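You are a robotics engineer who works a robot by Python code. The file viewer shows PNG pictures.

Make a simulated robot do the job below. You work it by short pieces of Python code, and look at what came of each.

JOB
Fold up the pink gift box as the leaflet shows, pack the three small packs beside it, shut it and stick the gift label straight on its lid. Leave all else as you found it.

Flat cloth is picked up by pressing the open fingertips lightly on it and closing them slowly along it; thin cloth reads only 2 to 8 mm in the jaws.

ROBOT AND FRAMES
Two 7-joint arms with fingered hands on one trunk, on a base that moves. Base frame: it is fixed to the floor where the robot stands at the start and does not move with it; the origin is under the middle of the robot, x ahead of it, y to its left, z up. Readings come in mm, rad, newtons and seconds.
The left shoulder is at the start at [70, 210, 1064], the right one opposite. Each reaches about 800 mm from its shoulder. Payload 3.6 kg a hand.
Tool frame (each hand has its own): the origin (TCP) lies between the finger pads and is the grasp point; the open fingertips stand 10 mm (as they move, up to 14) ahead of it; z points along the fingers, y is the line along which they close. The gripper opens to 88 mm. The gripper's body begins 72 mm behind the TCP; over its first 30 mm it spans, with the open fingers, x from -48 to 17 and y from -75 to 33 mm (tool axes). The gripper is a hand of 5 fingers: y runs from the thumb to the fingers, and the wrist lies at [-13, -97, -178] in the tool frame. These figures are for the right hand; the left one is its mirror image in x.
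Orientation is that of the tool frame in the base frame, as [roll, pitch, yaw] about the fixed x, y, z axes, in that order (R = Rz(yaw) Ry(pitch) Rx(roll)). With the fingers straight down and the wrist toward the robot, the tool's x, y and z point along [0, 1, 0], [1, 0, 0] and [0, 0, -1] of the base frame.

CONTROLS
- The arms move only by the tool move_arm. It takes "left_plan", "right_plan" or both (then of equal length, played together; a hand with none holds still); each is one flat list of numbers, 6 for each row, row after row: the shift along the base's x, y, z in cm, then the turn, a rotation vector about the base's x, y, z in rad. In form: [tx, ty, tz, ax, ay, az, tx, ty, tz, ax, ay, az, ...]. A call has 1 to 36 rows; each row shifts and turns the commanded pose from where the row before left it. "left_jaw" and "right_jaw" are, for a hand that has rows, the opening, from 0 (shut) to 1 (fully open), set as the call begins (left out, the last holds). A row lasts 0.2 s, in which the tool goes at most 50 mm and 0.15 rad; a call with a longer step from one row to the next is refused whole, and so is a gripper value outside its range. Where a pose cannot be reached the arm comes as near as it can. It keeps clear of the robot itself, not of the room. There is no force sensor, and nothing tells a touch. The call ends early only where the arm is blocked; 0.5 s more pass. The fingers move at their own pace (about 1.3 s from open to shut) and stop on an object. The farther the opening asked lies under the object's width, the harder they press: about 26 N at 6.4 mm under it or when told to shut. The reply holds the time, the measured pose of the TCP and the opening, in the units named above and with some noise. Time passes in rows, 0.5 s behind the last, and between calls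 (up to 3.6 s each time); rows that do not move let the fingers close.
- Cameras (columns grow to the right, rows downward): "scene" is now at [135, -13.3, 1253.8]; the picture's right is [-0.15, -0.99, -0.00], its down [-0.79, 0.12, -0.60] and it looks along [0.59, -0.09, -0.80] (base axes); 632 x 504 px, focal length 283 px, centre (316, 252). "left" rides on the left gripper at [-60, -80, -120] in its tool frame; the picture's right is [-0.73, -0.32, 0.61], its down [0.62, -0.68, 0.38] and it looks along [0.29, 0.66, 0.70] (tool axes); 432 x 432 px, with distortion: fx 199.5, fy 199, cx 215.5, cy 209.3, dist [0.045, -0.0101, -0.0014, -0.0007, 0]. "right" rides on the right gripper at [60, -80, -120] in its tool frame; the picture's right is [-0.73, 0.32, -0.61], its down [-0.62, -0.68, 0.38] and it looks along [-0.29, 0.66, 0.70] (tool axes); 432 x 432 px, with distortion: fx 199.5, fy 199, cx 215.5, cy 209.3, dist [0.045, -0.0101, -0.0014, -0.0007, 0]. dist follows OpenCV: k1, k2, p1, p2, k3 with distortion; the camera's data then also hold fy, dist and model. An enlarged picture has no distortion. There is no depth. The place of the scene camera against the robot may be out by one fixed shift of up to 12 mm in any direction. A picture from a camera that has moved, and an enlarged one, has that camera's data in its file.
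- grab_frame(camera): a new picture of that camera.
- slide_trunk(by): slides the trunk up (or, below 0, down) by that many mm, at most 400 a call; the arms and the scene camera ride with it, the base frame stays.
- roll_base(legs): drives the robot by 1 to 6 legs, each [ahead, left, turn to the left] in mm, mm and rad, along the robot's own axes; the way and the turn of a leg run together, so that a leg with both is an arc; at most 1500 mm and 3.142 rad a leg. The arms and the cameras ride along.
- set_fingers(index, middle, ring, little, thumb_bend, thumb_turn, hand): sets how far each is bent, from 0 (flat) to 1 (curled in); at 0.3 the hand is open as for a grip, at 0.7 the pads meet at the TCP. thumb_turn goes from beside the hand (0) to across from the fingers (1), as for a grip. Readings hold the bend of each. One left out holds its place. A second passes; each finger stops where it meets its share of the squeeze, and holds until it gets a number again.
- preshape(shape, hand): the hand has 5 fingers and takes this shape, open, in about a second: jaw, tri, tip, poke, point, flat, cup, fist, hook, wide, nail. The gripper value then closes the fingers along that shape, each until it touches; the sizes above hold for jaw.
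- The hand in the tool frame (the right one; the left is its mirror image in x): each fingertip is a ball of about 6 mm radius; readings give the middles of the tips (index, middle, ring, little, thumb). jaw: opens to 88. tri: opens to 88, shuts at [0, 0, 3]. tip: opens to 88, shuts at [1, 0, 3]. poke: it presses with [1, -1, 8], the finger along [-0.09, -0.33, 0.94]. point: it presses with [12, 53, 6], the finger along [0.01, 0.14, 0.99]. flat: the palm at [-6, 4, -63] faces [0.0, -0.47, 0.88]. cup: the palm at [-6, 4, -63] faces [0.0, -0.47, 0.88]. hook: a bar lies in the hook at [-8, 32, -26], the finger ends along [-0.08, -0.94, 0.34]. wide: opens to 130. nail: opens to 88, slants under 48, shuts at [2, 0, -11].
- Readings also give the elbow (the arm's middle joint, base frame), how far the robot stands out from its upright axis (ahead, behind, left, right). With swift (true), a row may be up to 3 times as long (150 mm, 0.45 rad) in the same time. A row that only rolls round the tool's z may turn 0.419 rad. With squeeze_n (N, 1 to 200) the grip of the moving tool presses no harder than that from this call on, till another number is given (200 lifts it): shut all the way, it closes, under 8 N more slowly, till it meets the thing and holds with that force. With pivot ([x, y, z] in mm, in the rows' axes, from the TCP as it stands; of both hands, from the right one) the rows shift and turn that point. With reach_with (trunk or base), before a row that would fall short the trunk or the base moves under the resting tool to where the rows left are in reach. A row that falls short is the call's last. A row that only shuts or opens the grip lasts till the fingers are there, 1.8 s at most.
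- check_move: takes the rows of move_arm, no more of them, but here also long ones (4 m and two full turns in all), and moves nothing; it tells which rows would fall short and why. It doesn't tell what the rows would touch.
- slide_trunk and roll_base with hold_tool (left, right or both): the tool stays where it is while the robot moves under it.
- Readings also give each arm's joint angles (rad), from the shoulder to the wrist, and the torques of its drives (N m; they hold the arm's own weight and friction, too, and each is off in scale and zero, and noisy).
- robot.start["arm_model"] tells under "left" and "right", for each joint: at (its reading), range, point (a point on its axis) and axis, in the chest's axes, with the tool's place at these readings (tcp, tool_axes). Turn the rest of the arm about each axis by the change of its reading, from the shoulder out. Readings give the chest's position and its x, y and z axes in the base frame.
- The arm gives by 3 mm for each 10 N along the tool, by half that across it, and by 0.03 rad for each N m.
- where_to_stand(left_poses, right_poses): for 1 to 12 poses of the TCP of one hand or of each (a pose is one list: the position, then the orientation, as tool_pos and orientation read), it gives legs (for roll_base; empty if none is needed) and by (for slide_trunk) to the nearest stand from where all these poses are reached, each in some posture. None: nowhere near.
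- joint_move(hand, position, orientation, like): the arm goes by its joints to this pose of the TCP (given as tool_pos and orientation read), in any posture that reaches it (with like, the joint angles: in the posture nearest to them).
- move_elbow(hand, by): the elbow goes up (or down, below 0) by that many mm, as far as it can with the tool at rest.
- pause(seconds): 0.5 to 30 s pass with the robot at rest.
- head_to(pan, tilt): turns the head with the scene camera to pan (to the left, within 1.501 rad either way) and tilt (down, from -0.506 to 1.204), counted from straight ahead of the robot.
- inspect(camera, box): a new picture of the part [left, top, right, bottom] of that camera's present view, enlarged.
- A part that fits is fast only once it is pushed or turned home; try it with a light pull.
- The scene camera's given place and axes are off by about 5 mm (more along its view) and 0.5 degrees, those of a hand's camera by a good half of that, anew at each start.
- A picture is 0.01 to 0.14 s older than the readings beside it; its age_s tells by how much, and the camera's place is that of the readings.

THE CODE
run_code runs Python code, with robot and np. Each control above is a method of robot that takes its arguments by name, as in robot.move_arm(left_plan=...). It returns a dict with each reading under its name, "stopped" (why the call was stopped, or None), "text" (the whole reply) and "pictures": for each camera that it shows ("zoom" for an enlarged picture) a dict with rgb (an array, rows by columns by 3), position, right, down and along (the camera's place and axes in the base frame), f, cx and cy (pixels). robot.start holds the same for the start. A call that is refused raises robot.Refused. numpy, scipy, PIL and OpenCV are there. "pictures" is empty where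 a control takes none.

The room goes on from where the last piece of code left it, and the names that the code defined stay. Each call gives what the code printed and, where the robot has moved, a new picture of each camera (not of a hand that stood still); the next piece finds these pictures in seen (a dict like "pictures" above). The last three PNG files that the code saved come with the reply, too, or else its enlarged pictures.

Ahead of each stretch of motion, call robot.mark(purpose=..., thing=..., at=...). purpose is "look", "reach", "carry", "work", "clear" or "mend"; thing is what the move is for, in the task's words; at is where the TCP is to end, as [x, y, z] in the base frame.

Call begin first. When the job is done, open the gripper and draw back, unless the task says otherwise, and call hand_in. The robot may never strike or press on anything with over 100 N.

Request:
begin()

```text
The code runs in /workdir/runs/start0.
t: 0.0
left_tool_pos: [559.2, 99.9, 1026.2]
left_orientation: [-3.141, -0.001, 1.57]
left_grip_width: 87.5
left_shape: jaw
left_bend: [0.3, 0.3, 0.3, 0.3, 0.3, 0.97]
left_fingertips: [[-4.9, 49.0, 1.9], [8.8, 50.1, 2.8], [23.2, 49.9, -0.3], [35.6, 48.3, -16.1], [-0.2, -50.7, 1.2]]
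left_joint angles: [1.96, 0.623, -1.625, 1.759, 1.323, -1.412, 1.162]
left_joint torques: [13.04, 0.21, 4.4, -1.52, -0.3, 0.18, 0.05]
left_elbow: [317.9, 365.3, 1163.3]
right_tool_pos: [409.4, -293.1, 1029.3]
right_orientation: [-3.141, 0.002, 1.57]
right_grip_width: 87.4
right_shape: jaw
right_bend: [0.3, 0.3, 0.3, 0.3, 0.3, 0.97]
right_fingertips: [[5.7, 49.0, 2.3], [-9.1, 50.1, 3.1], [-22.8, 50.4, 0.0], [-35.9, 47.7, -16.6], [0.0, -50.2, 1.3]]
right_joint angles: [0.168, 2.061, 0.175, 2.309, 1.682, -1.028, 0.869]
right_joint torques: [4.35, 8.5, 5.26, -3.31, -0.31, 0.34, -0.07]
right_elbow: [74.4, -478.1, 1215.4]
trunk travel left (down, up): [-600.0, 340.0]
robot x, y, heading: [-2.9, -3.6, 0.001]
stands out: [624.0, 267.0, 428.0, 558.0]
chest position: [3.0, -1.0, 1064.1]
chest axes: [[1.0, 0.0, -0.0023], [0.0, 1.0, 0.0007], [0.0023, -0.0007, 1.0]]
head pan, tilt: [-0.15, 0.93]
at 0 s; pictures: scene, right, left
```

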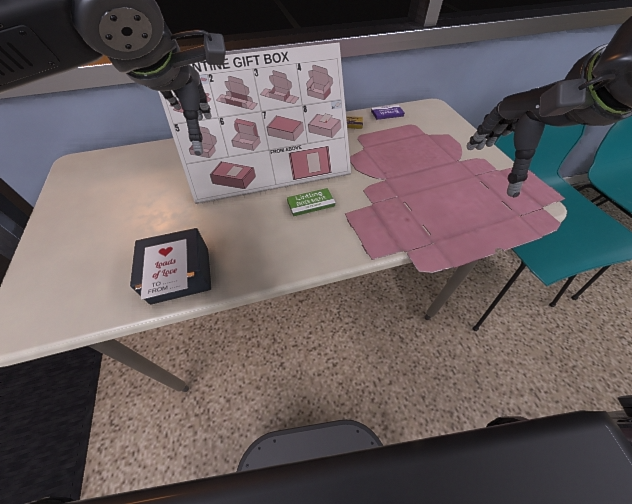

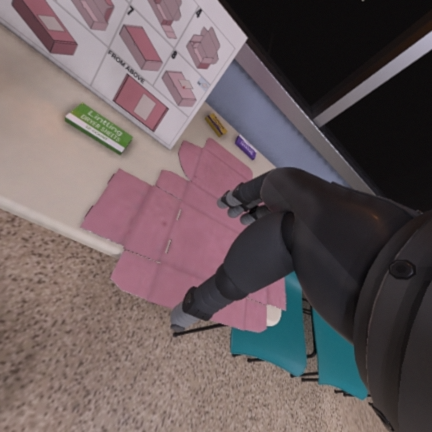

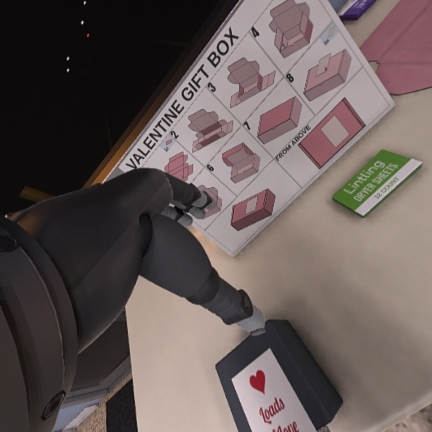

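```python
from PIL import Image
import cv2, json
print(robot.start.keys())
print(json.dumps(robot.start['arm_model'],default=lambda x: np.array(x).tolist()))
for k,v in robot.start['pictures'].items():
    print(k,{a:(b if a!='rgb' else b.shape) for a,b in v.items()})
r=robot.inspect(camera='scene',box=[160,40,360,210])
z=r['pictures']['zoom']; print(z['rgb'].shape); Image.fromarray(z['rgb']).save('a.png')
r=robot.inspect(camera='left',box=[130,0,400,260])
z=r['pictures']['zoom']; print(z['rgb'].shape); Image.fromarray(z['rgb']).save('b.png')
r=robot.inspect(camera='scene',box=[330,90,580,290])
z=r['pictures']['zoom']; print(z['rgb'].shape); Image.fromarray(z['rgb']).save('c.png')
```

```text
dict_keys(['stopped', 'text', 't', 'left_tool_pos', 'left_orientation', 'left_grip_width', 'left_shape', 'left_bend', 'left_fingertips', 'left_joint angles', 'left_joint torques', 'left_elbow', 'right_tool_pos', 'right_orientation', 'right_grip_width', 'right_shape', 'right_bend', 'right_fingertips', 'right_joint angles', 'right_joint torques', 'right_elbow', 'trunk travel left (down, up)', 'robot x, y, heading', 'stands out', 'chest position', 'chest axes', 'head pan, tilt', 'pictures', 'arm_model'])
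{"left": {"at": [1.95913, 0.62221, -1.62403, 1.75877, 1.32348, -1.41197, 1.16221], "range": [[-1.15192, 2.96706], [-0.40143, 2.56563], [-2.56563, 2.56563], [0.03491, 2.51327], [-2.86234, 2.86234], [-1.41372, 1.41372], [-3.00197, 3.00197]], "point": [[67.6, 143.1, 0.2], [67.6, 211.0, 0.2], [136.7, 264.7, 28.6], [314.3, 366.3, 100.0], [376.9, 294.1, 120.2], [457.7, 114.7, 142.4], [491.0, 114.7, 98.6]], "axis": [[0.0, -1.0, 0.0007], [-0.3808, 0.0006, 0.9247], [-0.7513, -0.5831, -0.309], [0.3516, 0.0426, -0.9352], [-0.4082, 0.906, -0.1122], [-0.7308, -0.398, -0.5546], [-0.6047, 0.0007, 0.7964]], "slides": [false, false, false, false, false, false, false], "tcp": [555.3, 101.9, -35.0], "tool_axes": [[-0.0001, 1.0, -0.001], [1.0, 0.0001, 0.0037], [0.0037, -0.001, -1.0]]}, "right": {"at": [0.16703, 2.06141, 0.17453, 2.30855, 1.68197, -1.02748, 0.86882], "range": [[-1.15192, 2.96706], [-0.40143, 2.56563], [-2.56563, 2.56563], [0.03491, 2.51327], [-2.86234, 2.86234], [-1.41372, 1.41372], [-3.00197, 3.00197]], "point": [[67.6, -141.6, 0.4], [67.6, -209.6, 0.4], [60.3, -290.7, 43.2], [70.7, -477.7, 152.3], [157.7, -434.1, 161.3], [306.7, -304.7, 145.8], [340.0, -304.7, 102.0]], "axis": [[0.0, -1.0, 0.0007], [-0.9857, -0.0001, -0.1686], [-0.0794, -0.8817, 0.465], [-0.3176, 0.4646, 0.8266], [0.7527, 0.6537, -0.0782], [0.6084, -0.6452, 0.4621], [0.6045, -0.0005, -0.7966]], "slides": [false, false, false, false, false, false, false], "tcp": [404.2, -292.2, -31.7], "tool_axes": [[-0.0003, 1.0, -0.0009], [1.0, 0.0003, 0.0033], [0.0033, -0.0009, -1.0]]}}
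scene {'position': array([ 135. ,  -13.3, 1253.8]), 'right': array([-1.495e-01, -9.888e-01, -3.000e-04]), 'down': array([-0.7943,  0.1203, -0.5955]), 'along': array([ 0.5889, -0.0888, -0.8034]), 'f': 283.2, 'cx': 316.0, 'cy': 252.0, 'age_s': 0.043, 'rgb': (504, 632, 3)}
right {'position': array([ 328.9, -234.5, 1149.7]), 'right': array([ 0.3236, -0.7268,  0.6059]), 'down': array([-0.6818, -0.6231, -0.3834]), 'along': array([ 0.6561, -0.289 , -0.6971]), 'f': 199.5, 'cx': 215.5, 'cy': 209.3, 'fy': 199.0, 'dist': array([ 0.045 , -0.0101, -0.0014, -0.0007,  0.    ]), 'model': 'radial', 'age_s': 0.029, 'rgb': (432, 432, 3)}
left {'position': array([ 481.1,   41.4, 1146.4]), 'right': array([-0.3242, -0.7249, -0.6077]), 'down': array([-0.6821,  0.6243, -0.3807]), 'along': array([ 0.6554,  0.2912, -0.6969]), 'f': 199.5, 'cx': 215.5, 'cy': 209.3, 'fy': 199.0, 'dist': array([ 0.045 , -0.0101, -0.0014, -0.0007,  0.    ]), 'model': 'radial', 'age_s': 0.041, 'rgb': (432, 432, 3)}
(504, 632, 3)
(432, 432, 3)
(504, 632, 3)
at 0 s; pictures: a.png, b.png, c.png
```

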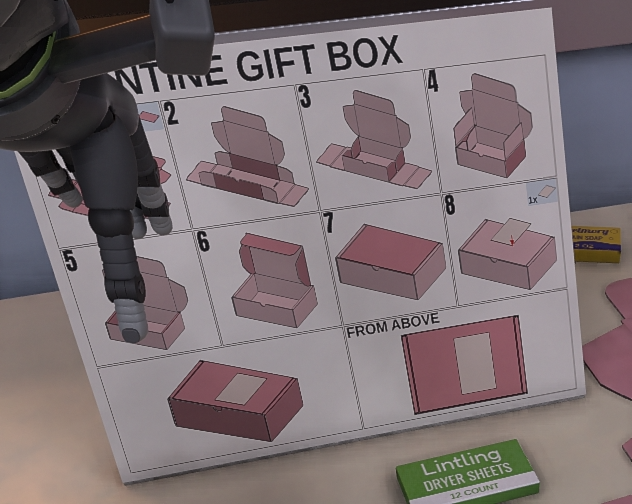

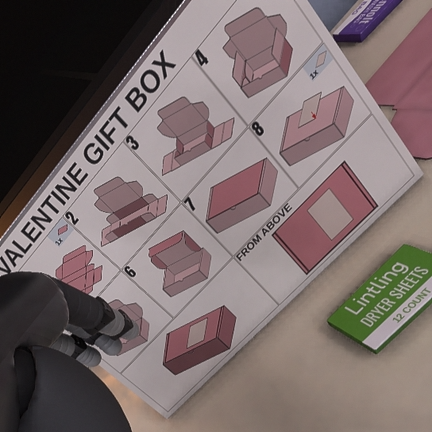

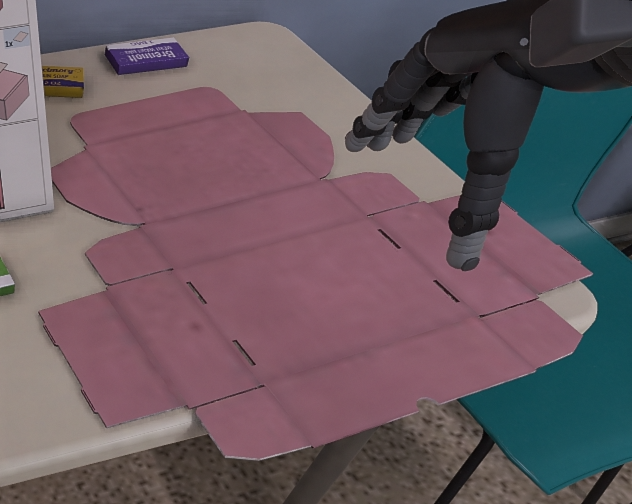

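```python
def zoom(cam,box,name=None):
    z=robot.inspect(camera=cam,box=box)['pictures']['zoom']
    if name: Image.fromarray(z['rgb']).save(name)
    return z
zoom('scene',[205,62,305,116],'a.png')
zoom('scene',[260,55,350,150],'b.png')
zoom('scene',[180,105,280,200],'c.png')
```

```text
at 0 s; pictures: a.png, b.png, c.png
```

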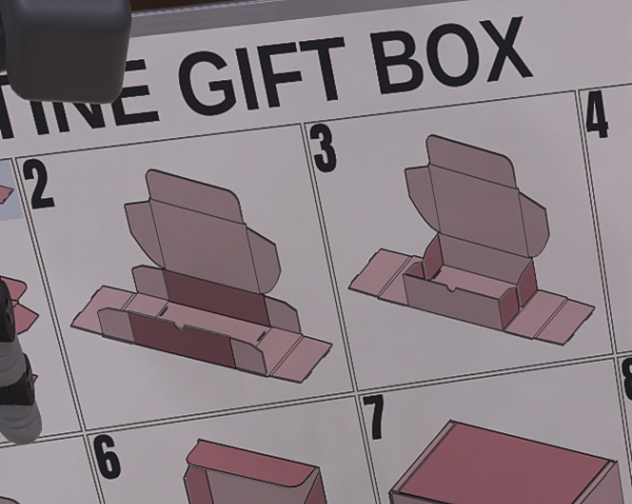

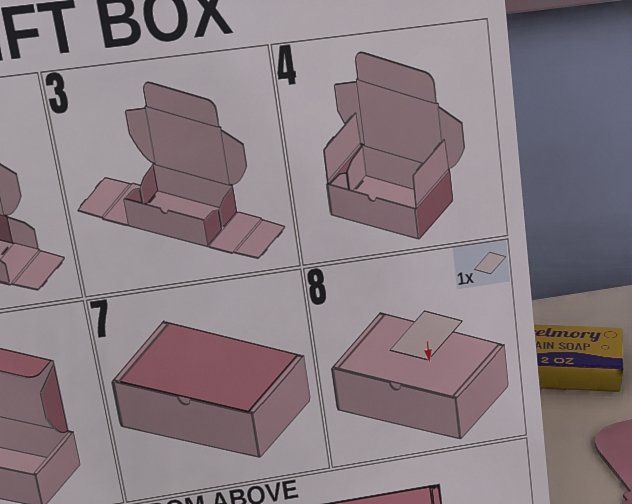

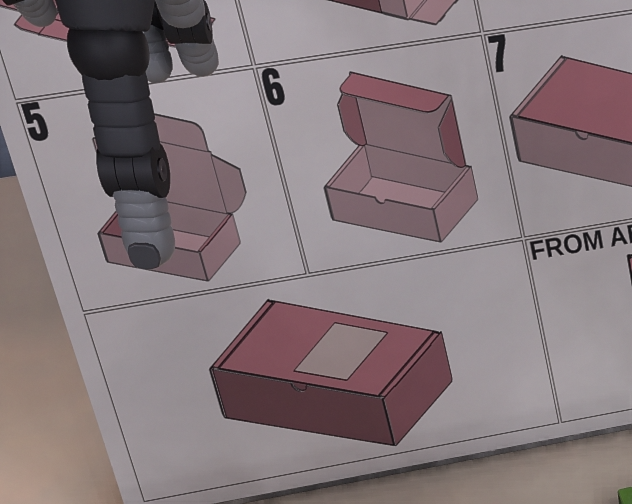

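```python
zoom('scene',[262,138,352,190],'a.png')
zoom('left',[150,100,250,230],'b.png')
zoom('scene',[115,215,225,315],'c.png')
```

```text
at 0 s; pictures: a.png, b.png, c.png
```

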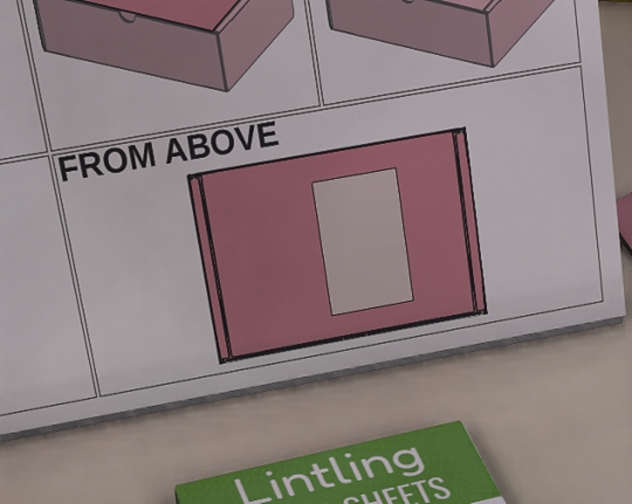

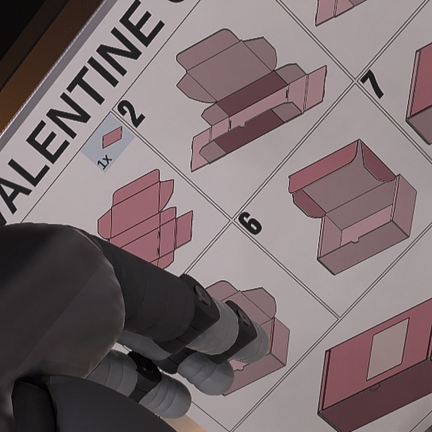

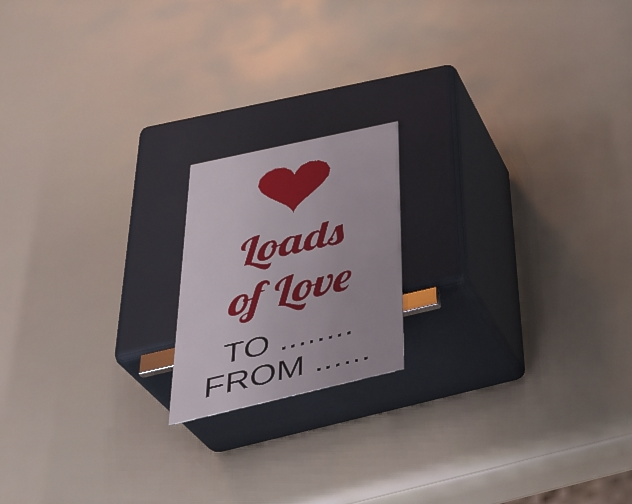

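```python
from scipy.spatial.transform import Rotation as Rot
def ray(c,u,v):
    if 'dist' in c and c.get('dist') is not None and np.any(np.array(c['dist'])!=0):
        K=np.array([[c['f'],0,c['cx']],[0,c.get('fy',c['f']),c['cy']],[0,0,1]])
        x,y=cv2.undistortPoints(np.array([[[u,v]]],float),K,np.array(c['dist']))[0,0]
    else:
        x=(u-c['cx'])/c['f']; y=(v-c['cy'])/c.get('fy',c['f'])
    d=x*np.array(c['right'])+y*np.array(c['down'])+np.array(c['along'])
    return np.array(c['position'],float),d/np.linalg.norm(d)
def onz(c,u,v,z):
    p,d=ray(c,u,v); return p+d*(z-p[2])/d[2]
def tri(*obs):
    A=np.zeros((3,3));b=np.zeros(3);rs=[]
    for c,u,v in obs:
        p,d=ray(c,u,v);M=np.eye(3)-np.outer(d,d);A+=M;b+=M@p;rs.append((p,M))
    x=np.linalg.solve(A,b)
    return x,[round(float(np.linalg.norm(M@(x-p))),1) for p,M in rs]
def proj(c,P):
    P=np.atleast_2d(np.array(P,float))-np.array(c['position'])
    x=P@np.array(c['right']);y=P@np.array(c['down']);z=P@np.array(c['along'])
    x=x/z;y=y/z
    if 'dist' in c and c.get('dist') is not None:
        k1,k2,p1,p2,k3=c['dist'];r2=x*x+y*y;g=1+k1*r2+k2*r2**2+k3*r2**3
        x,y=x*g+2*p1*x*y+p2*(r2+2*x*x),y*g+p1*(r2+2*y*y)+2*p2*x*y
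    return np.stack([c['f']*x+c['cx'],c.get('fy',c['f'])*y+c['cy']],1)
def up(z,name,s=2):
    im=Image.fromarray(z['rgb']); im.resize((im.width*s,im.height*s),Image.LANCZOS).save(name)
np.set_printoptions(precision=1,suppress=True,linewidth=150)
zs1=zoom('scene',[335,170,475,282]); up(zs1,'a.png')
zr1=zoom('right',[70,130,290,350]); up(zr1,'b.png')
zs2=zoom('scene',[335,100,475,212]); up(zs2,'c.png')
for z in (zs1,zr1): print({a:b for a,b in z.items() if a!='rgb'})
```

```text
{'position': array([ 135. ,  -13.3, 1253.8]), 'right': array([-0.1, -1. , -0. ]), 'down': array([-0.8,  0.1, -0.6]), 'along': array([ 0.6, -0.1, -0.8]), 'f': 1274.3, 'cx': -84.5, 'cy': 369.0, 'age_s': 0.043}
{'position': array([ 328.9, -234.5, 1149.7]), 'right': array([ 0.3, -0.7,  0.6]), 'down': array([-0.7, -0.6, -0.4]), 'along': array([ 0.7, -0.3, -0.7]), 'f': 396.7, 'cx': 283.8, 'cy': 156.3, 'age_s': 0.029}
at 0 s; pictures: a.png, b.png, c.png
```

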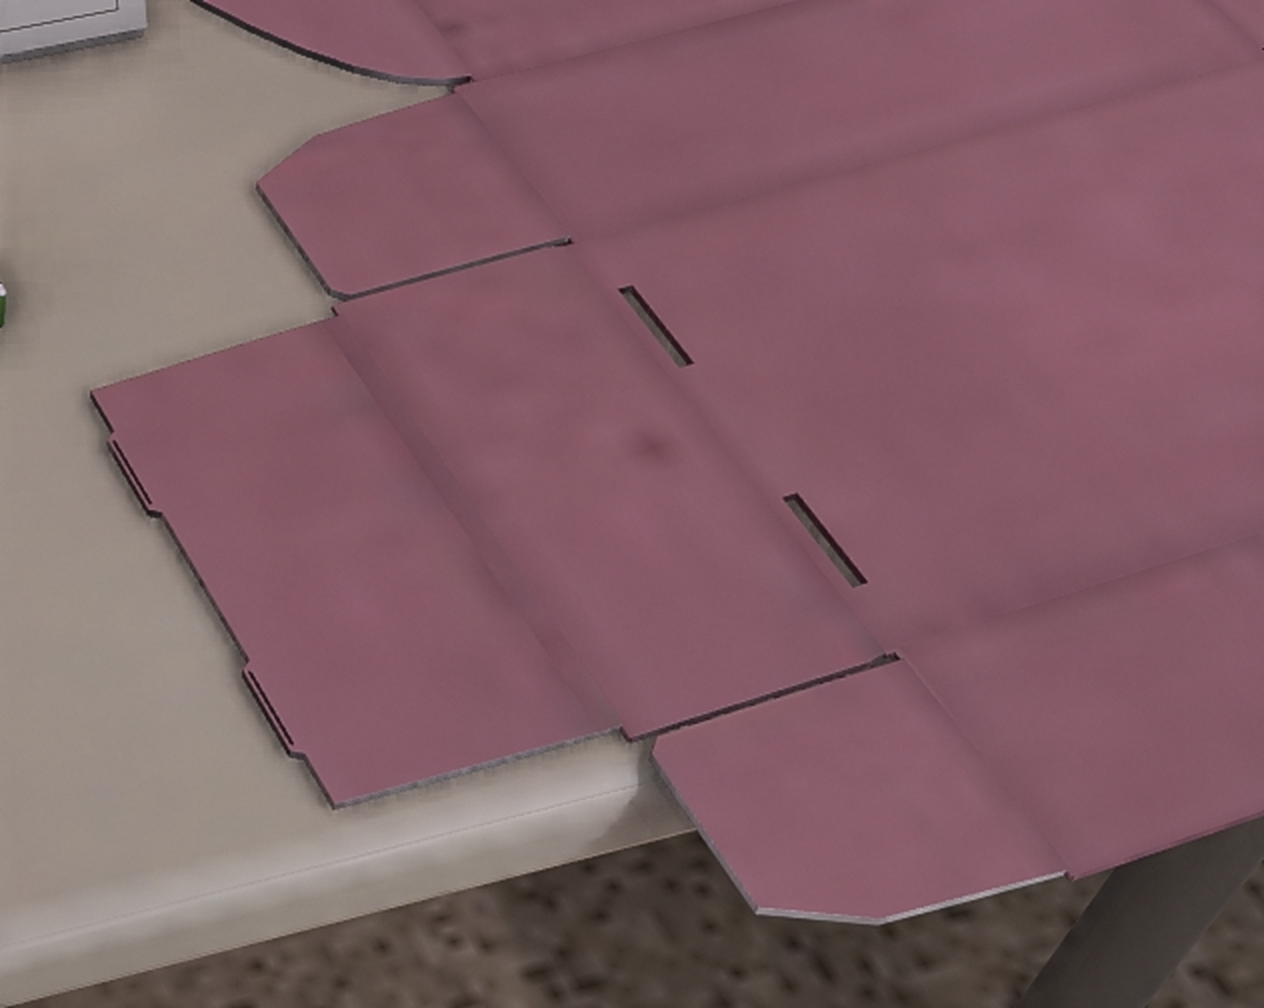

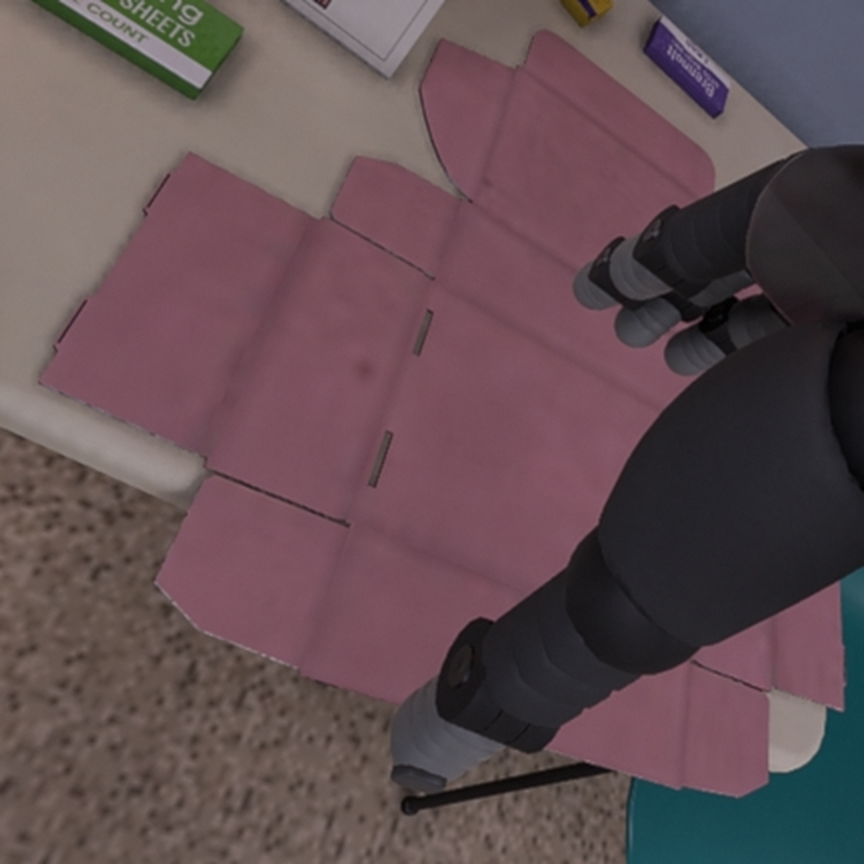

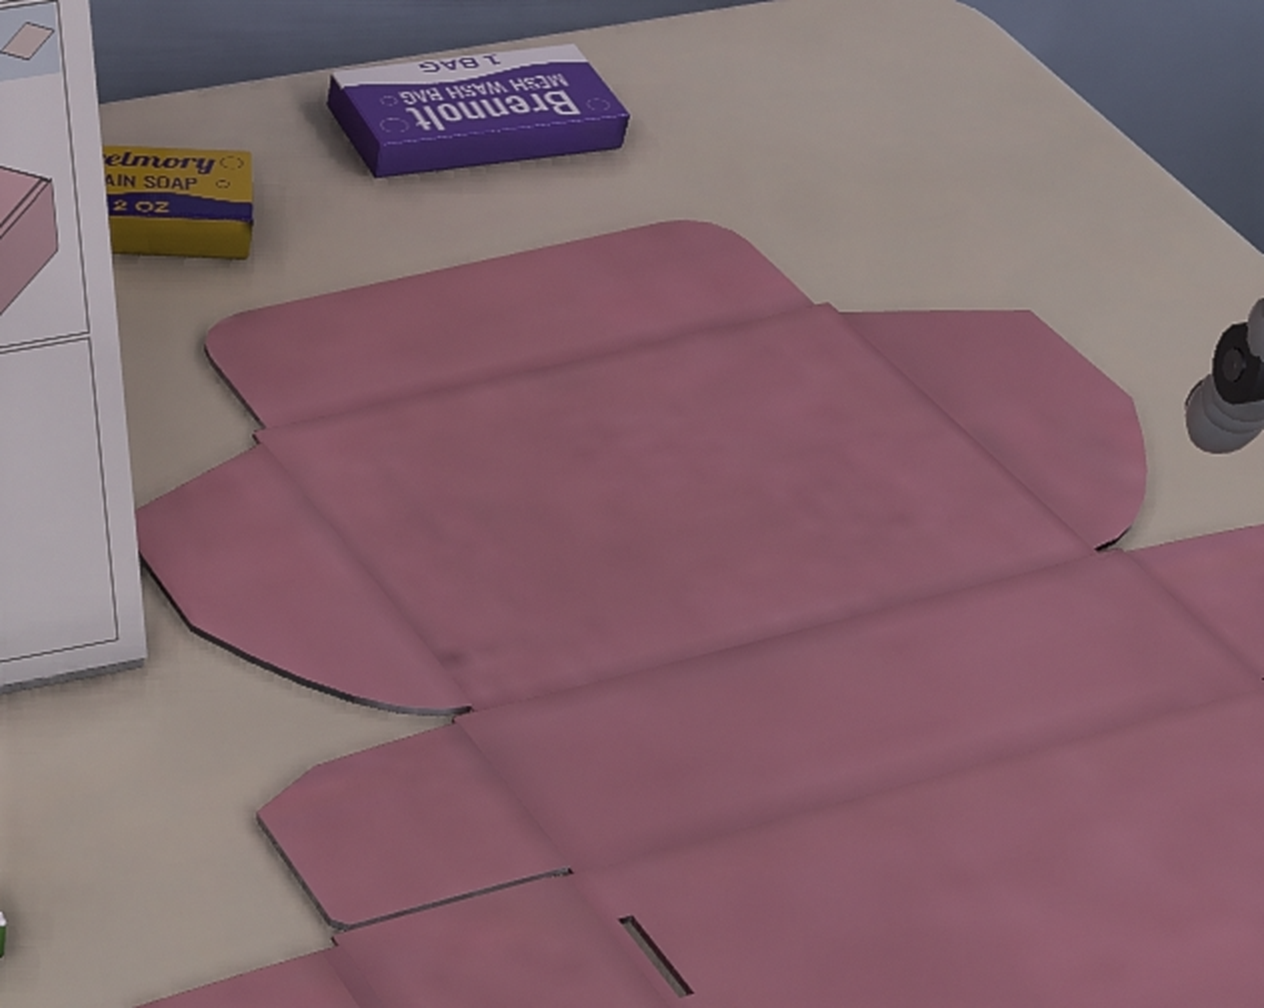

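```python
def h(u): return (u-0.5)/2
pairs={'Linner_far':((91,390),(189,152)),'Linner_near':((334,804),(40,381)),'slot1far':((626,288),(430,310)),'slot1near':((686,364),(416,354)),'slot2far':((790,495),(389,432)),'slot2near':((860,584),(373,487)),
'baseFL':((893,656),(348,523)),'baseBL':((570,241),(434,278)),'earF':((757,908),(157,583)),'earB':((257,186),(356,157)),'fronttop':((1072,877),(300,674))}
for k,(a,b) in pairs.items():
    print(k,*tri((zs1,h(a[0]),h(a[1])),(zr1,h(b[0]),h(b[1]))))
zs3=zoom('scene',[450,150,590,262]); up(zs3,'a.png')
zs4=zoom('scene',[270,170,370,250]); up(zs4,'b.png')
zl1=zoom('left',[312,130,432,250]); up(zl1,'c.png')
```

```text
Linner_far [ 604.8 -154.9  757.2] [0.4, 0.4]
Linner_near [ 462.9 -184.7  754.6] [0.8, 0.8]
slot1far [ 627.8 -314.5  750.9] [0.9, 0.9]
slot1near [ 597.5 -322.1  749. ] [0.3, 0.3]
slot2far [ 545.1 -332.1  750. ] [0.6, 0.6]
slot2near [ 514.7 -340.7  747.1] [1.1, 1.1]
baseFL [ 489.6 -338.5  749.1] [0.9, 0.9]
baseBL [ 650.3 -305.7  749.8] [1.1, 1.1]
earF [ 420.  -276.5  751.9] [2.2, 2.2]
earB [ 682.7 -220.8  753.8] [1.3, 1.3]
fronttop [ 418.3 -354.2  750.4] [2.2, 2.2]
at 0 s; pictures: a.png, b.png, c.png
```

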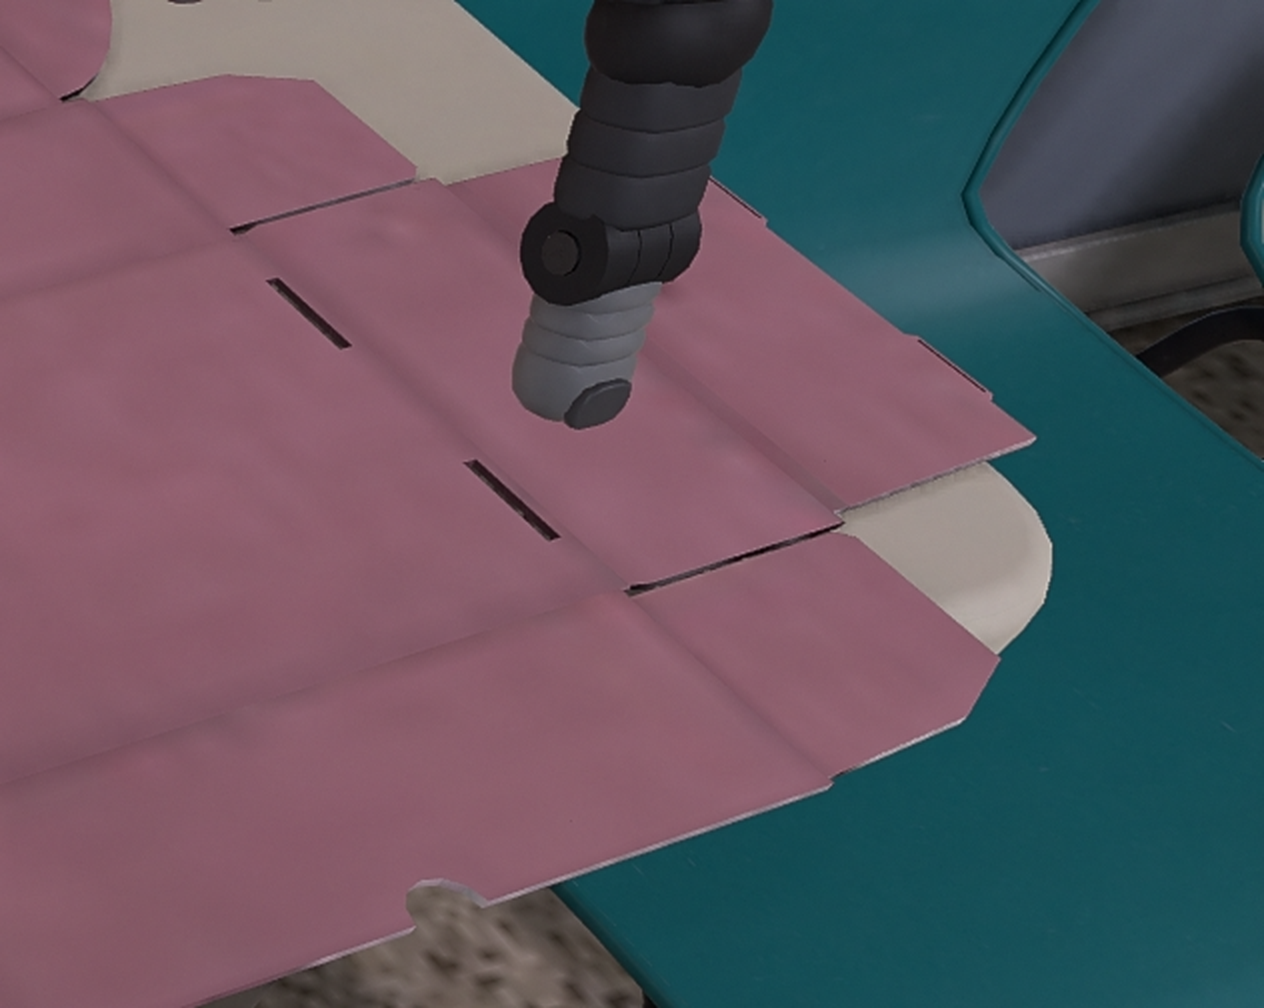

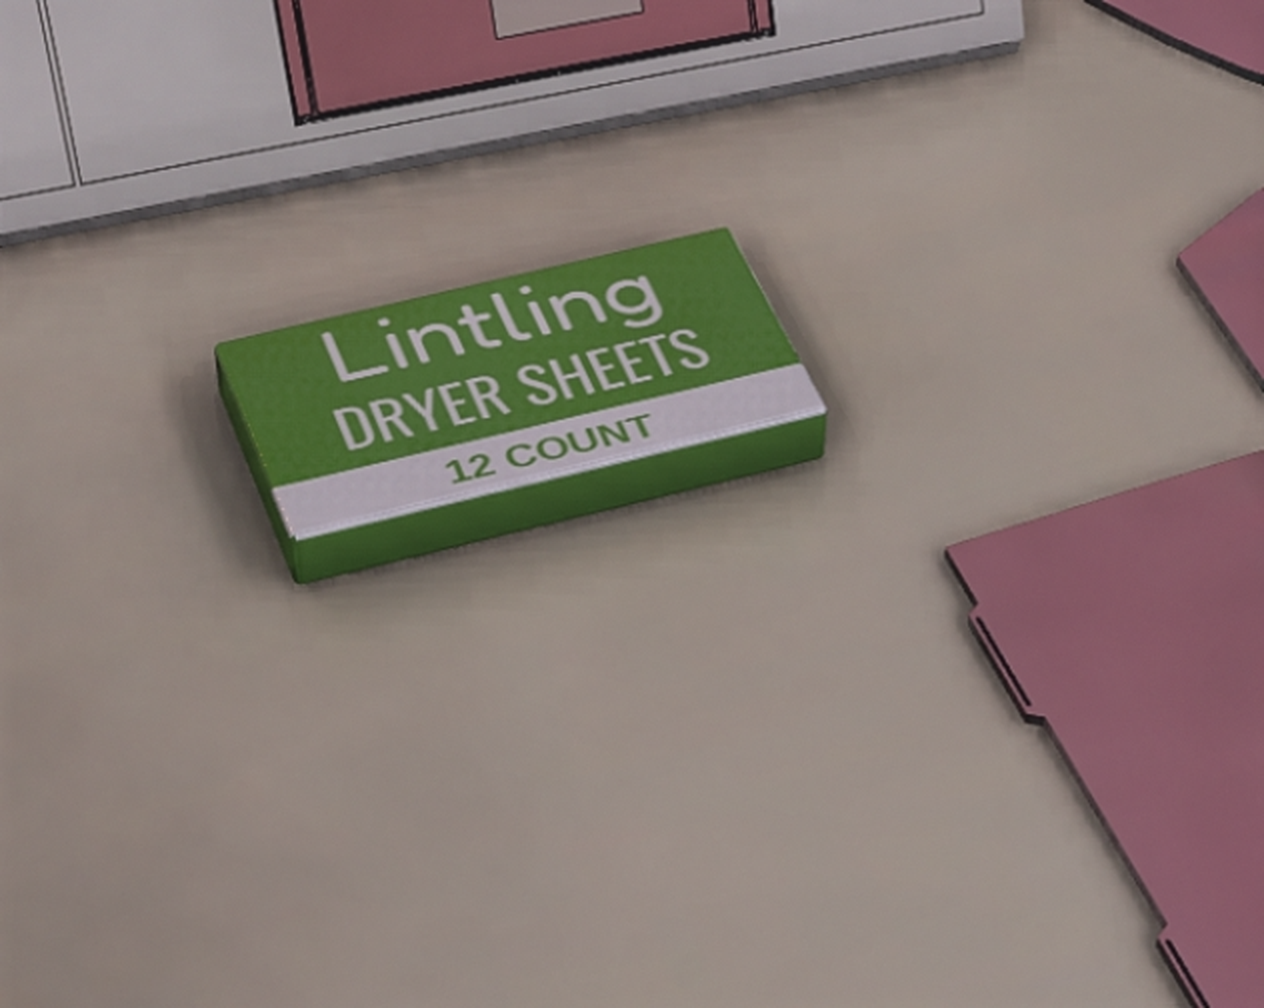

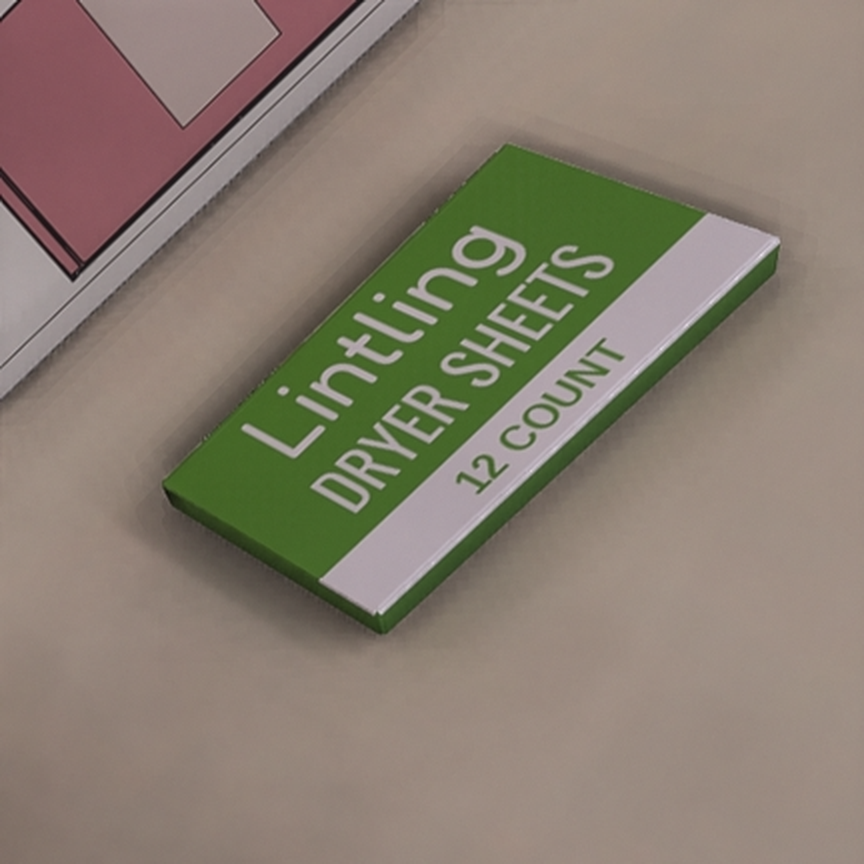

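```python
zr2=zoom('right',[55,85,145,175]); up(zr2,'a.png')
for k,(a,b) in {'gBL':((216,345),(165,484)),'gBR':((728,228),(508,144)),'gFR':((827,409),(780,239)),'gFL':((295,537),(379,613)),'gFLb':((298,582),(381,633))}.items():
    print(k,*tri((zs4,h(a[0]),h(a[1])),(zl1,h(b[0]),h(b[1]))))
Z=751
P={}
for n,(c,u,v) in {'baseFL':(zs1,893,656),'baseBL':(zs1,570,241),'baseFR':(zs3,628,594),'baseBR':(zs3,233,231),
 'Lin_far':(zs1,91,390),'Lin_near':(zs1,334,804),'Lw_near':(zs1,628,738),'Lw_near2':(zs1,620,727),'Lw_far':(zs1,333,308),
 'tab1a':(zs1,109,437),'tab1b':(zs1,150,512),'tab2a':(zs1,244,668),'tab2b':(zs1,291,752),
 'sl1a':(zs1,626,288),'sl1b':(zs1,686,364),'sl2a':(zs1,790,495),'sl2b':(zs1,860,584),
 'earFL1':(zs1,653,752),'earFL2':(zs1,757,908),'earFL3':(zs1,885,917),'earFL4':(zs1,1065,872),'frontTL':(zs1,1072,877),'frontTR':(zs3,830,784),
 'earFR1':(zs3,850,535),'earFR2':(zs3,999,657),'earFR3':(zs3,963,718),'Rin_near':(zs3,1035,438),'Rw_near':(zs3,843,522),'Rw_far':(zs3,436,179),
 'earBL1':(zs1,335,292),'earBL2':(zs1,257,186),'earBL3':(zs1,318,136),'backTL':(zs1,453,90),'backTR':(zs2,1120,550),'earBR1':(zs3,415,167),'earBR2':(zs3,314,80),
 'lidBL':(zs2,470,708),'lidBR':(zs2,1097,549),'lidTL':(zs2,255,433),'lidTR':(zs2,828,303),'flapL':(zs2,207,338),'flapL2':(zs2,245,312),'flapR':(zs2,680,220),'flapR2':(zs2,745,238),
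 'wingL1':(zs2,136,512),'wingL2':(zs2,192,625),'wingR1':(zs2,1030,310),'wingR2':(zs2,1132,398),'notch':(zs3,445,912)}.items():
    P[n]=onz(c,h(u),h(v),Z)
O=(P['baseFL']+P['baseBL']+P['baseFR']+P['baseBR'])/4
ex=(P['baseBL']-P['baseFL']+P['baseBR']-P['baseFR']);ex/=np.linalg.norm(ex)
ey=(P['baseFL']-P['baseFR']+P['baseBL']-P['baseBR']);ey/=np.linalg.norm(ey)
print(O,np.degrees(np.arctan2(ex[1],ex[0])),np.degrees(np.arctan2(ey[1],ey[0]))-90)
ex=np.array([ey[1],-ey[0],0])
for n,p in P.items(): print(n,p,np.array([(p-O)@ex,(p-O)@ey]))
sc=robot.start['pictures']['scene']
for uv in [(0,353),(200,306),(390,258),(567,210),(505,152),(440,99),(170,139),(60,156),(195,203),(351,174),(340,42)]: print(uv,onz(sc,*uv,748))
```

```text
gBL [668.3 -20.  768.8] [0.8, 0.8]
gBR [ 687.4 -126.8  769.1] [0.1, 0.1]
gFR [ 630.6 -136.1  771.1] [0.1, 0.1]
gFL [612.1 -30.  770.4] [0.7, 0.7]
gFLb [612.5 -29.7 757.8] [0.9, 0.9]
[ 592.9 -440.5  751. ] 11.346583180863753 11.57841918347323
baseFL [ 489.1 -336.8  751. ] [-80.8 122.4]
baseBL [ 647.6 -305.1  751. ] [ 80.8 121.7]
baseFR [ 537.5 -576.1  751. ] [ -81.5 -121.8]
baseBR [ 697.2 -544.   751. ] [  81.5 -122.3]
Lin_far [ 610.1 -156.7  751. ] [ 73.9 274.5]
Lin_near [ 466.  -185.7  751. ] [-73.1 275.1]
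Lw_near [ 474.4 -262.3  751. ] [-80.3 198.3]
Lw_near2 [ 478.  -261.5  751. ] [-76.6 198.4]
Lw_far [ 631.2 -230.5  751. ] [ 79.7 198. ]
tab1a [ 592.3 -157.8  751. ] [ 56.1 277. ]
tab1b [ 564.3 -162.7  751. ] [ 27.8 277.8]
tab2a [ 509.8 -174.4  751. ] [-27.9 277.3]
tab2b [ 482.7 -179.4  751. ] [-55.5 277.9]
sl1a [ 626.6 -314.5  751. ] [ 58.4 116.6]
sl1b [ 595.3 -320.9  751. ] [ 26.4 116.7]
sl2a [ 544.8 -331.3  751. ] [-25.1 116.6]
sl2b [ 512.9 -337.7  751. ] [-57.7 116.8]
earFL1 [ 469.4 -266.9  751. ] [-86.1 194.8]
earFL2 [ 422.3 -275.6  751. ] [-134.   195.7]
earFL3 [ 415.5 -304.3  751. ] [-146.4  169.1]
earFL4 [ 421.1 -351.3  751. ] [-150.4  121.9]
frontTL [ 419.5 -352.3  751. ] [-152.1  121.2]
frontTR [ 468.1 -589.   751. ] [-152.  -120.4]
earFR1 [ 549.  -649.6  751. ] [ -84.9 -196.1]
earFR2 [ 501.5 -660.4  751. ] [-133.7 -197.1]
earFR3 [ 483.3 -637.   751. ] [-146.7 -170.6]
Rin_near [ 576.7 -726.   751. ] [ -73.1 -276.4]
Rw_near [ 554.  -650.8  751. ] [ -80.3 -198.2]
Rw_far [ 711.4 -618.9  751. ] [  80.4 -198.6]
earBL1 [ 637.4 -232.8  751. ] [ 85.3 194.5]
earBL2 [ 683.9 -222.   751. ] [133.  195.7]
earBL3 [ 702.6 -245.5  751. ] [146.7 169. ]
backTL [ 716.9 -291.4  751. ] [151.5 121.2]
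backTR [ 766.  -528.5  751. ] [ 152.  -120.9]
earBR1 [ 718.  -615.6  751. ] [  87.5 -196.6]
earBR2 [ 764.9 -606.7  751. ] [ 135.1 -197.3]
lidBL [ 721.6 -298.1  751. ] [154.7 113.7]
lidBR [ 767.6 -521.4  751. ] [ 155.  -114.3]
lidTL [ 870.6 -268.9  751. ] [306.5 112.4]
lidTR [ 917. -490.  751.] [ 307.6 -113.5]
flapL [ 928.6 -266.3  751. ] [363.8 103.3]
flapL2 [ 942.5 -283.5  751. ] [374.1  83.6]
flapR [ 977.9 -457.   751. ] [373.9 -93.4]
flapR2 [ 962.5 -476.2  751. ] [ 354.9 -109.2]
wingL1 [ 833.4 -219.5  751. ] [280.  168.3]
wingL2 [ 773.3 -223.9  751. ] [220.3 176. ]
wingR1 [ 902.  -559.1  751. ] [ 279.1 -178.2]
wingR2 [ 845.5 -570.5  751. ] [ 221.4 -178.1]
notch [ 444.8 -470.1  751. ] [-151.     0.7]
(0, 353) [370.3 513.4 748. ]
(200, 306) [410.1 173.8 748. ]
(390, 258) [ 465.3 -226.9  748. ]
(567, 210) [ 541.  -708.4  748. ]
(505, 152) [ 791.1 -687.8  748. ]
(440, 99) [1135.  -629.3  748. ]
(170, 139) [1013.9  320.2  748. ]
(60, 156) [970.6 629.6 748. ]
(195, 203) [705.8 212.7 748. ]
(351, 174) [ 759.3 -206.4  748. ]
(340, 42) [1763.8 -379.3  748. ]
at 0 s; pictures: a.png
```

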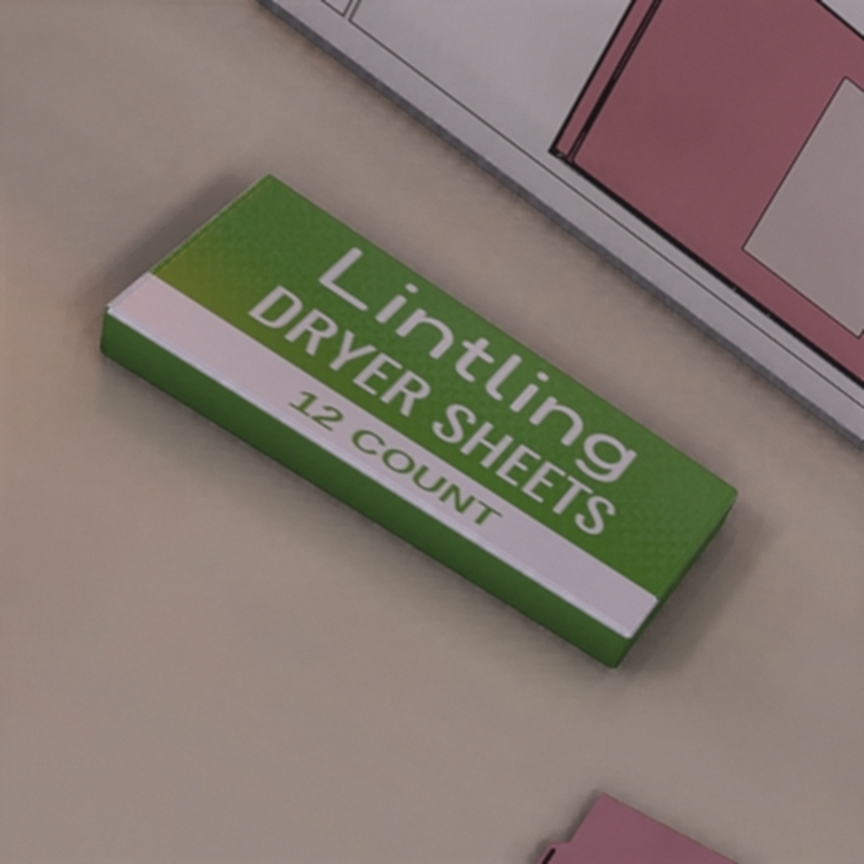

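```python
from scipy.optimize import least_squares
AM=robot.start['arm_model']
def fk(hand,q):
    m=AM[hand]; R=np.eye(3); t=np.zeros(3); pts=[]
    for i in range(7):
        p=np.array(m['point'][i]);a=np.array(m['axis'][i]);a=a/np.linalg.norm(a)
        pts.append(R@p+t)
        Ri=Rot.from_rotvec(a*(q[i]-m['at'][i])).as_matrix()
        t=R@(p-Ri@p)+t; R=R@Ri
    return R@np.array(m['tcp'])+t, R@np.array(m['tool_axes']).T, np.array(pts)
def ik(hand,p,R,q0=None,w=0.5):
    m=AM[hand]; lo,hi=np.array(m['range']).T; mid=(lo+hi)/2; half=(hi-lo)/2
    if q0 is None: q0=np.array(m['at'])
    def f(q):
        pp,RR,_=fk(hand,q)
        return np.r_[pp-p,200*Rot.from_matrix(RR@R.T).as_rotvec(),w*((q-mid)/half)**3]
    s=least_squares(f,np.clip(q0,lo+1e-3,hi-1e-3),bounds=(lo,hi),max_nfev=60)
    return s.x,np.linalg.norm(s.fun[:6]),np.min(np.minimum(s.x-lo,hi-s.x))
rc=robot.start['pictures']['right']
for uv in [(0,431),(100,431),(216,431),(330,431),(0,300),(178,335),(247,360)]: print(uv,onz(rc,*uv,0))
for uv in [(430,318),(475,329),(632,400),(400,440),(185,390)]: print(uv,onz(sc,*uv,0))
zl2=zoom('left',[200,0,432,232]); 
print('leaflet TR',tri((sc,340,42),(robot.start['pictures']['right'],247,39)))
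print('leaflet BR',tri((sc,351,172),(robot.start['pictures']['right'],169,149)))
print('purple',onz(zs2,h(480),h(95),768),'yellow',onz(zs2,h(150),h(185),772))
a=zoom('scene',[460,90,560,200]); up(a,'a.png')
b=zoom('right',[150,170,290,340]); up(b,'b.png')
```

```text
(0, 431) [  60.8 -371.     0. ]
(100, 431) [ 126.8 -675.1    0. ]
(216, 431) [  248.6 -1233.2     0. ]
(330, 431) [  482.7 -2254.5     0. ]
(0, 300) [345.  -87.8   0. ]
(178, 335) [ 517.5 -829.9    0. ]
(247, 360) [  587.5 -1354.1     0. ]
(430, 318) [ 592.2 -623.8    0. ]
(475, 329) [ 510.3 -807.1    0. ]
(632, 400) [  142.9 -1283.2     0. ]
(400, 440) [ 153.1 -329.4    0. ]
(185, 390) [445.7 476.6   0. ]
leaflet TR (array([ 887.1, -182.7, 1022.4]), [2.1, 2.1])
leaflet BR (array([ 741.1, -199.8,  770.3]), [0.7, 0.7])
purple [1045.1 -397.9  768. ] yellow [ 993.7 -258.6  772. ]
at 0 s; pictures: a.png, b.png
```

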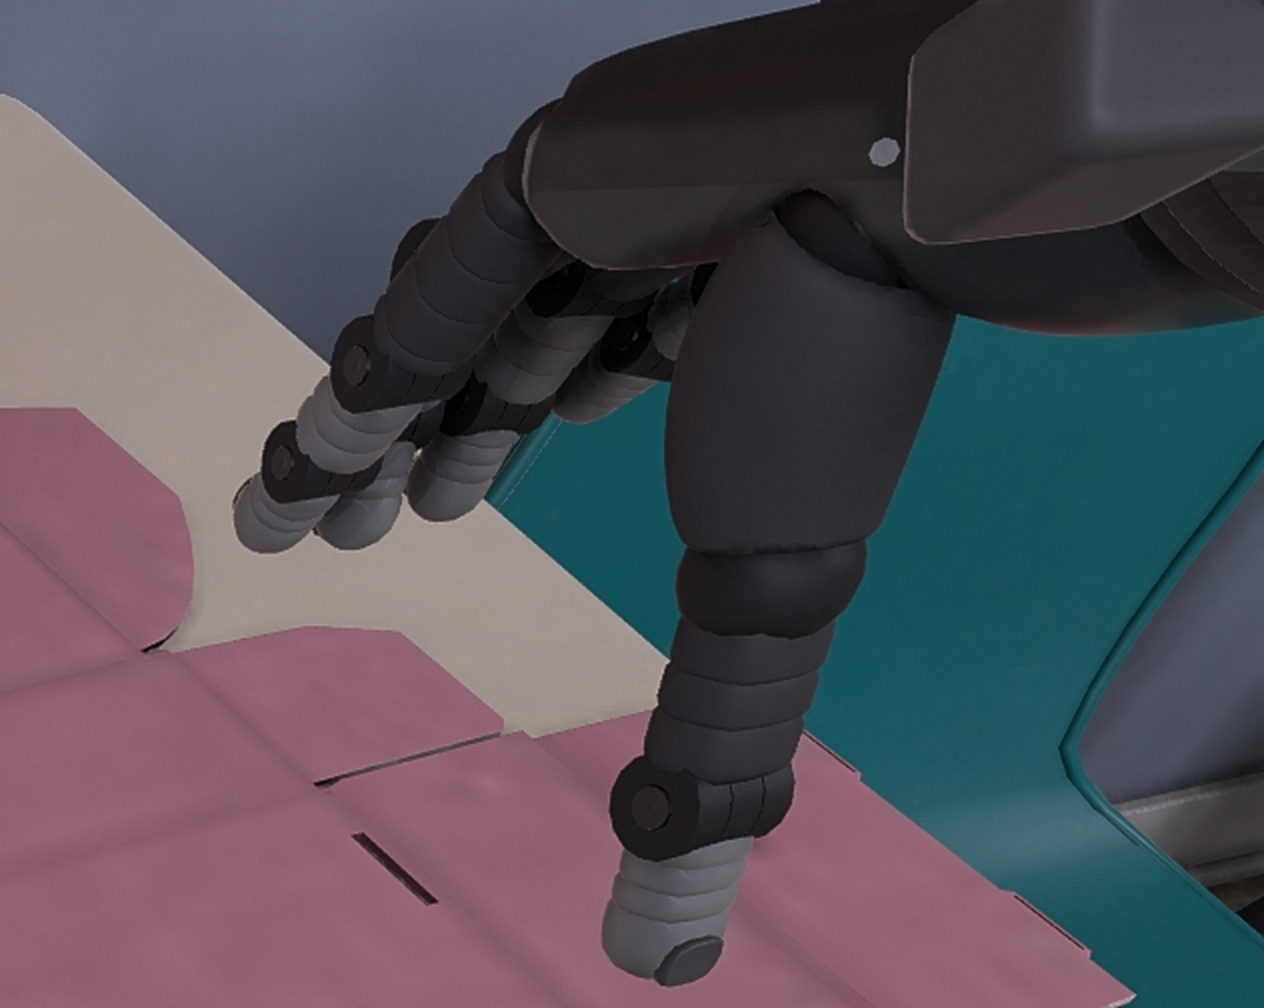

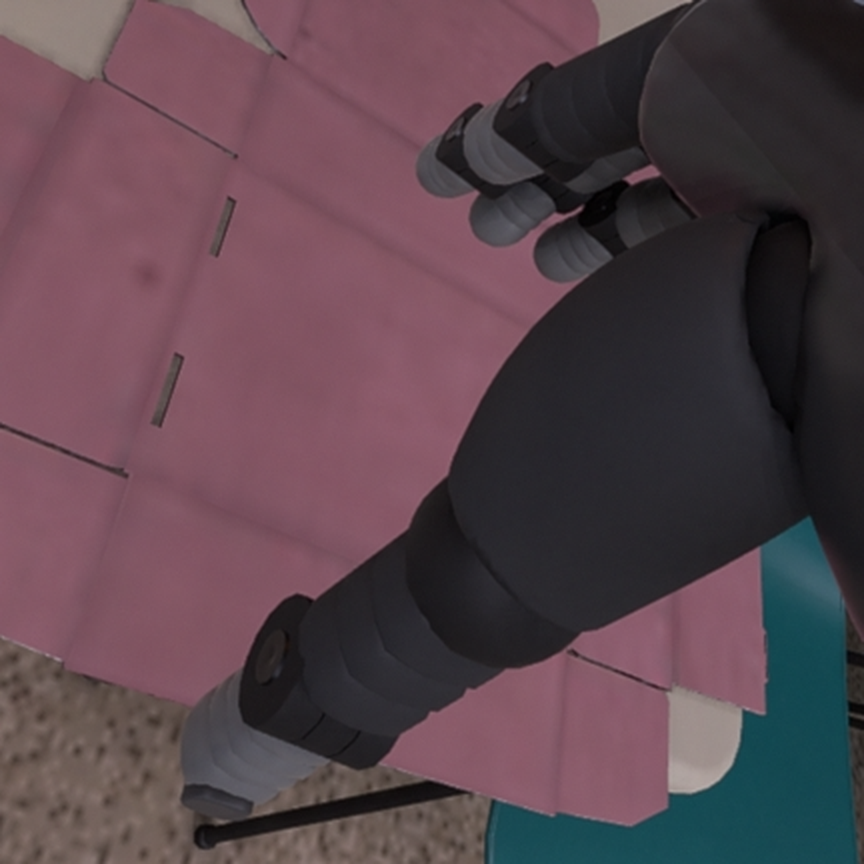

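```python
def Rh(yaw,pitch=0,roll=0):
    # yaw: heading of tool y (deg); pitch>0: tool z leans toward heading; roll>0: tool z leans to left of heading
    R0=np.array([[0,1,0],[1,0,0],[0,0,-1]],float).T
    return Rot.from_euler('z',yaw,degrees=True).as_matrix()@Rot.from_euler('x',roll,degrees=True).as_matrix()@Rot.from_euler('y',-pitch,degrees=True).as_matrix()@R0
def best(hand,p,R):
    out=None
    for q0 in (AM['left']['at'],AM['right']['at'],[0.5,0.8,-0.5,1.8,1.0,-0.5,0.5]):
        q,e,mg=ik(hand,p,R,np.array(q0))
        if out is None or (e<2)*1+mg>(out[1]<2)*1+out[2]: out=(q,e,mg)
    return out
D=490
for name,tcp in (('front',(-210,-70,765)),('centre',(0,0,760)),('rear right',(120,-170,760)),('right',(0,-230,770))):
    print(name)
    for pitch in (-25,0,25,50):
        s=''
        for yaw in (-60,-30,0,30,60,90,120,150):
            q,e,mg=best('right',np.array([tcp[0]+D,tcp[1],tcp[2]-1064]),Rh(yaw,pitch))
            s+=f' {yaw}:'+(f'{mg:.2f}' if e<2 else ' -- ')
        print('  pitch',pitch,s)
```

```text
front
  pitch -25  -60: --  -30:0.06 0:0.06 30:0.07 60:0.10 90:0.13 120:0.16 150:0.18
  pitch 0  -60: --  -30: --  0: --  30: --  60: --  90:0.07 120:0.24 150:0.35
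  pitch 25  -60: --  -30:0.16 0: --  30: --  60: --  90:0.18 120:0.43 150:0.15
  pitch 50  -60: --  -30:0.22 0:0.18 30:0.09 60:0.18 90:0.41 120:0.22 150: -- 
centre
  pitch -25  -60:0.22 -30:0.27 0:0.32 30:0.37 60:0.38 90:0.36 120:0.31 150:0.25
  pitch 0  -60:0.10 -30:0.18 0:0.24 30:0.42 60:0.58 90:0.55 120:0.29 150:0.00
  pitch 25  -60: --  -30:0.00 0:0.25 30:0.47 60:0.64 90:0.61 120:0.08 150: -- 
  pitch 50  -60: --  -30:0.11 0:0.51 30:0.55 60:0.76 90:0.55 120: --  150: -- 
rear right
  pitch -25  -60:0.18 -30:0.27 0:0.31 30:0.32 60:0.27 90:0.21 120:0.13 150:0.06
  pitch 0  -60:0.14 -30:0.23 0:0.43 30:0.57 60:0.57 90:0.21 120: --  150: -- 
  pitch 25  -60:0.01 -30:0.22 0:0.43 30:0.87 60:0.65 90:0.00 120: --  150: -- 
  pitch 50  -60:0.05 -30:0.42 0:0.79 30:0.95 60:0.62 90: --  120: --  150: -- 
right
  pitch -25  -60:0.22 -30:0.26 0:0.31 30:0.34 60:0.34 90:0.31 120:0.26 150:0.21
  pitch 0  -60:0.08 -30:0.11 0:0.34 30:0.51 60:0.57 90:0.35 120:0.11 150:0.00
  pitch 25  -60:0.04 -30:0.21 0:0.28 30:0.44 60:0.68 90:0.28 120: --  150: -- 
  pitch 50  -60:0.15 -30:0.46 0:0.38 30:0.56 60:0.67 90:0.00 120: --  150: --
at 0 s; pictures: none, as the robot has not moved
```

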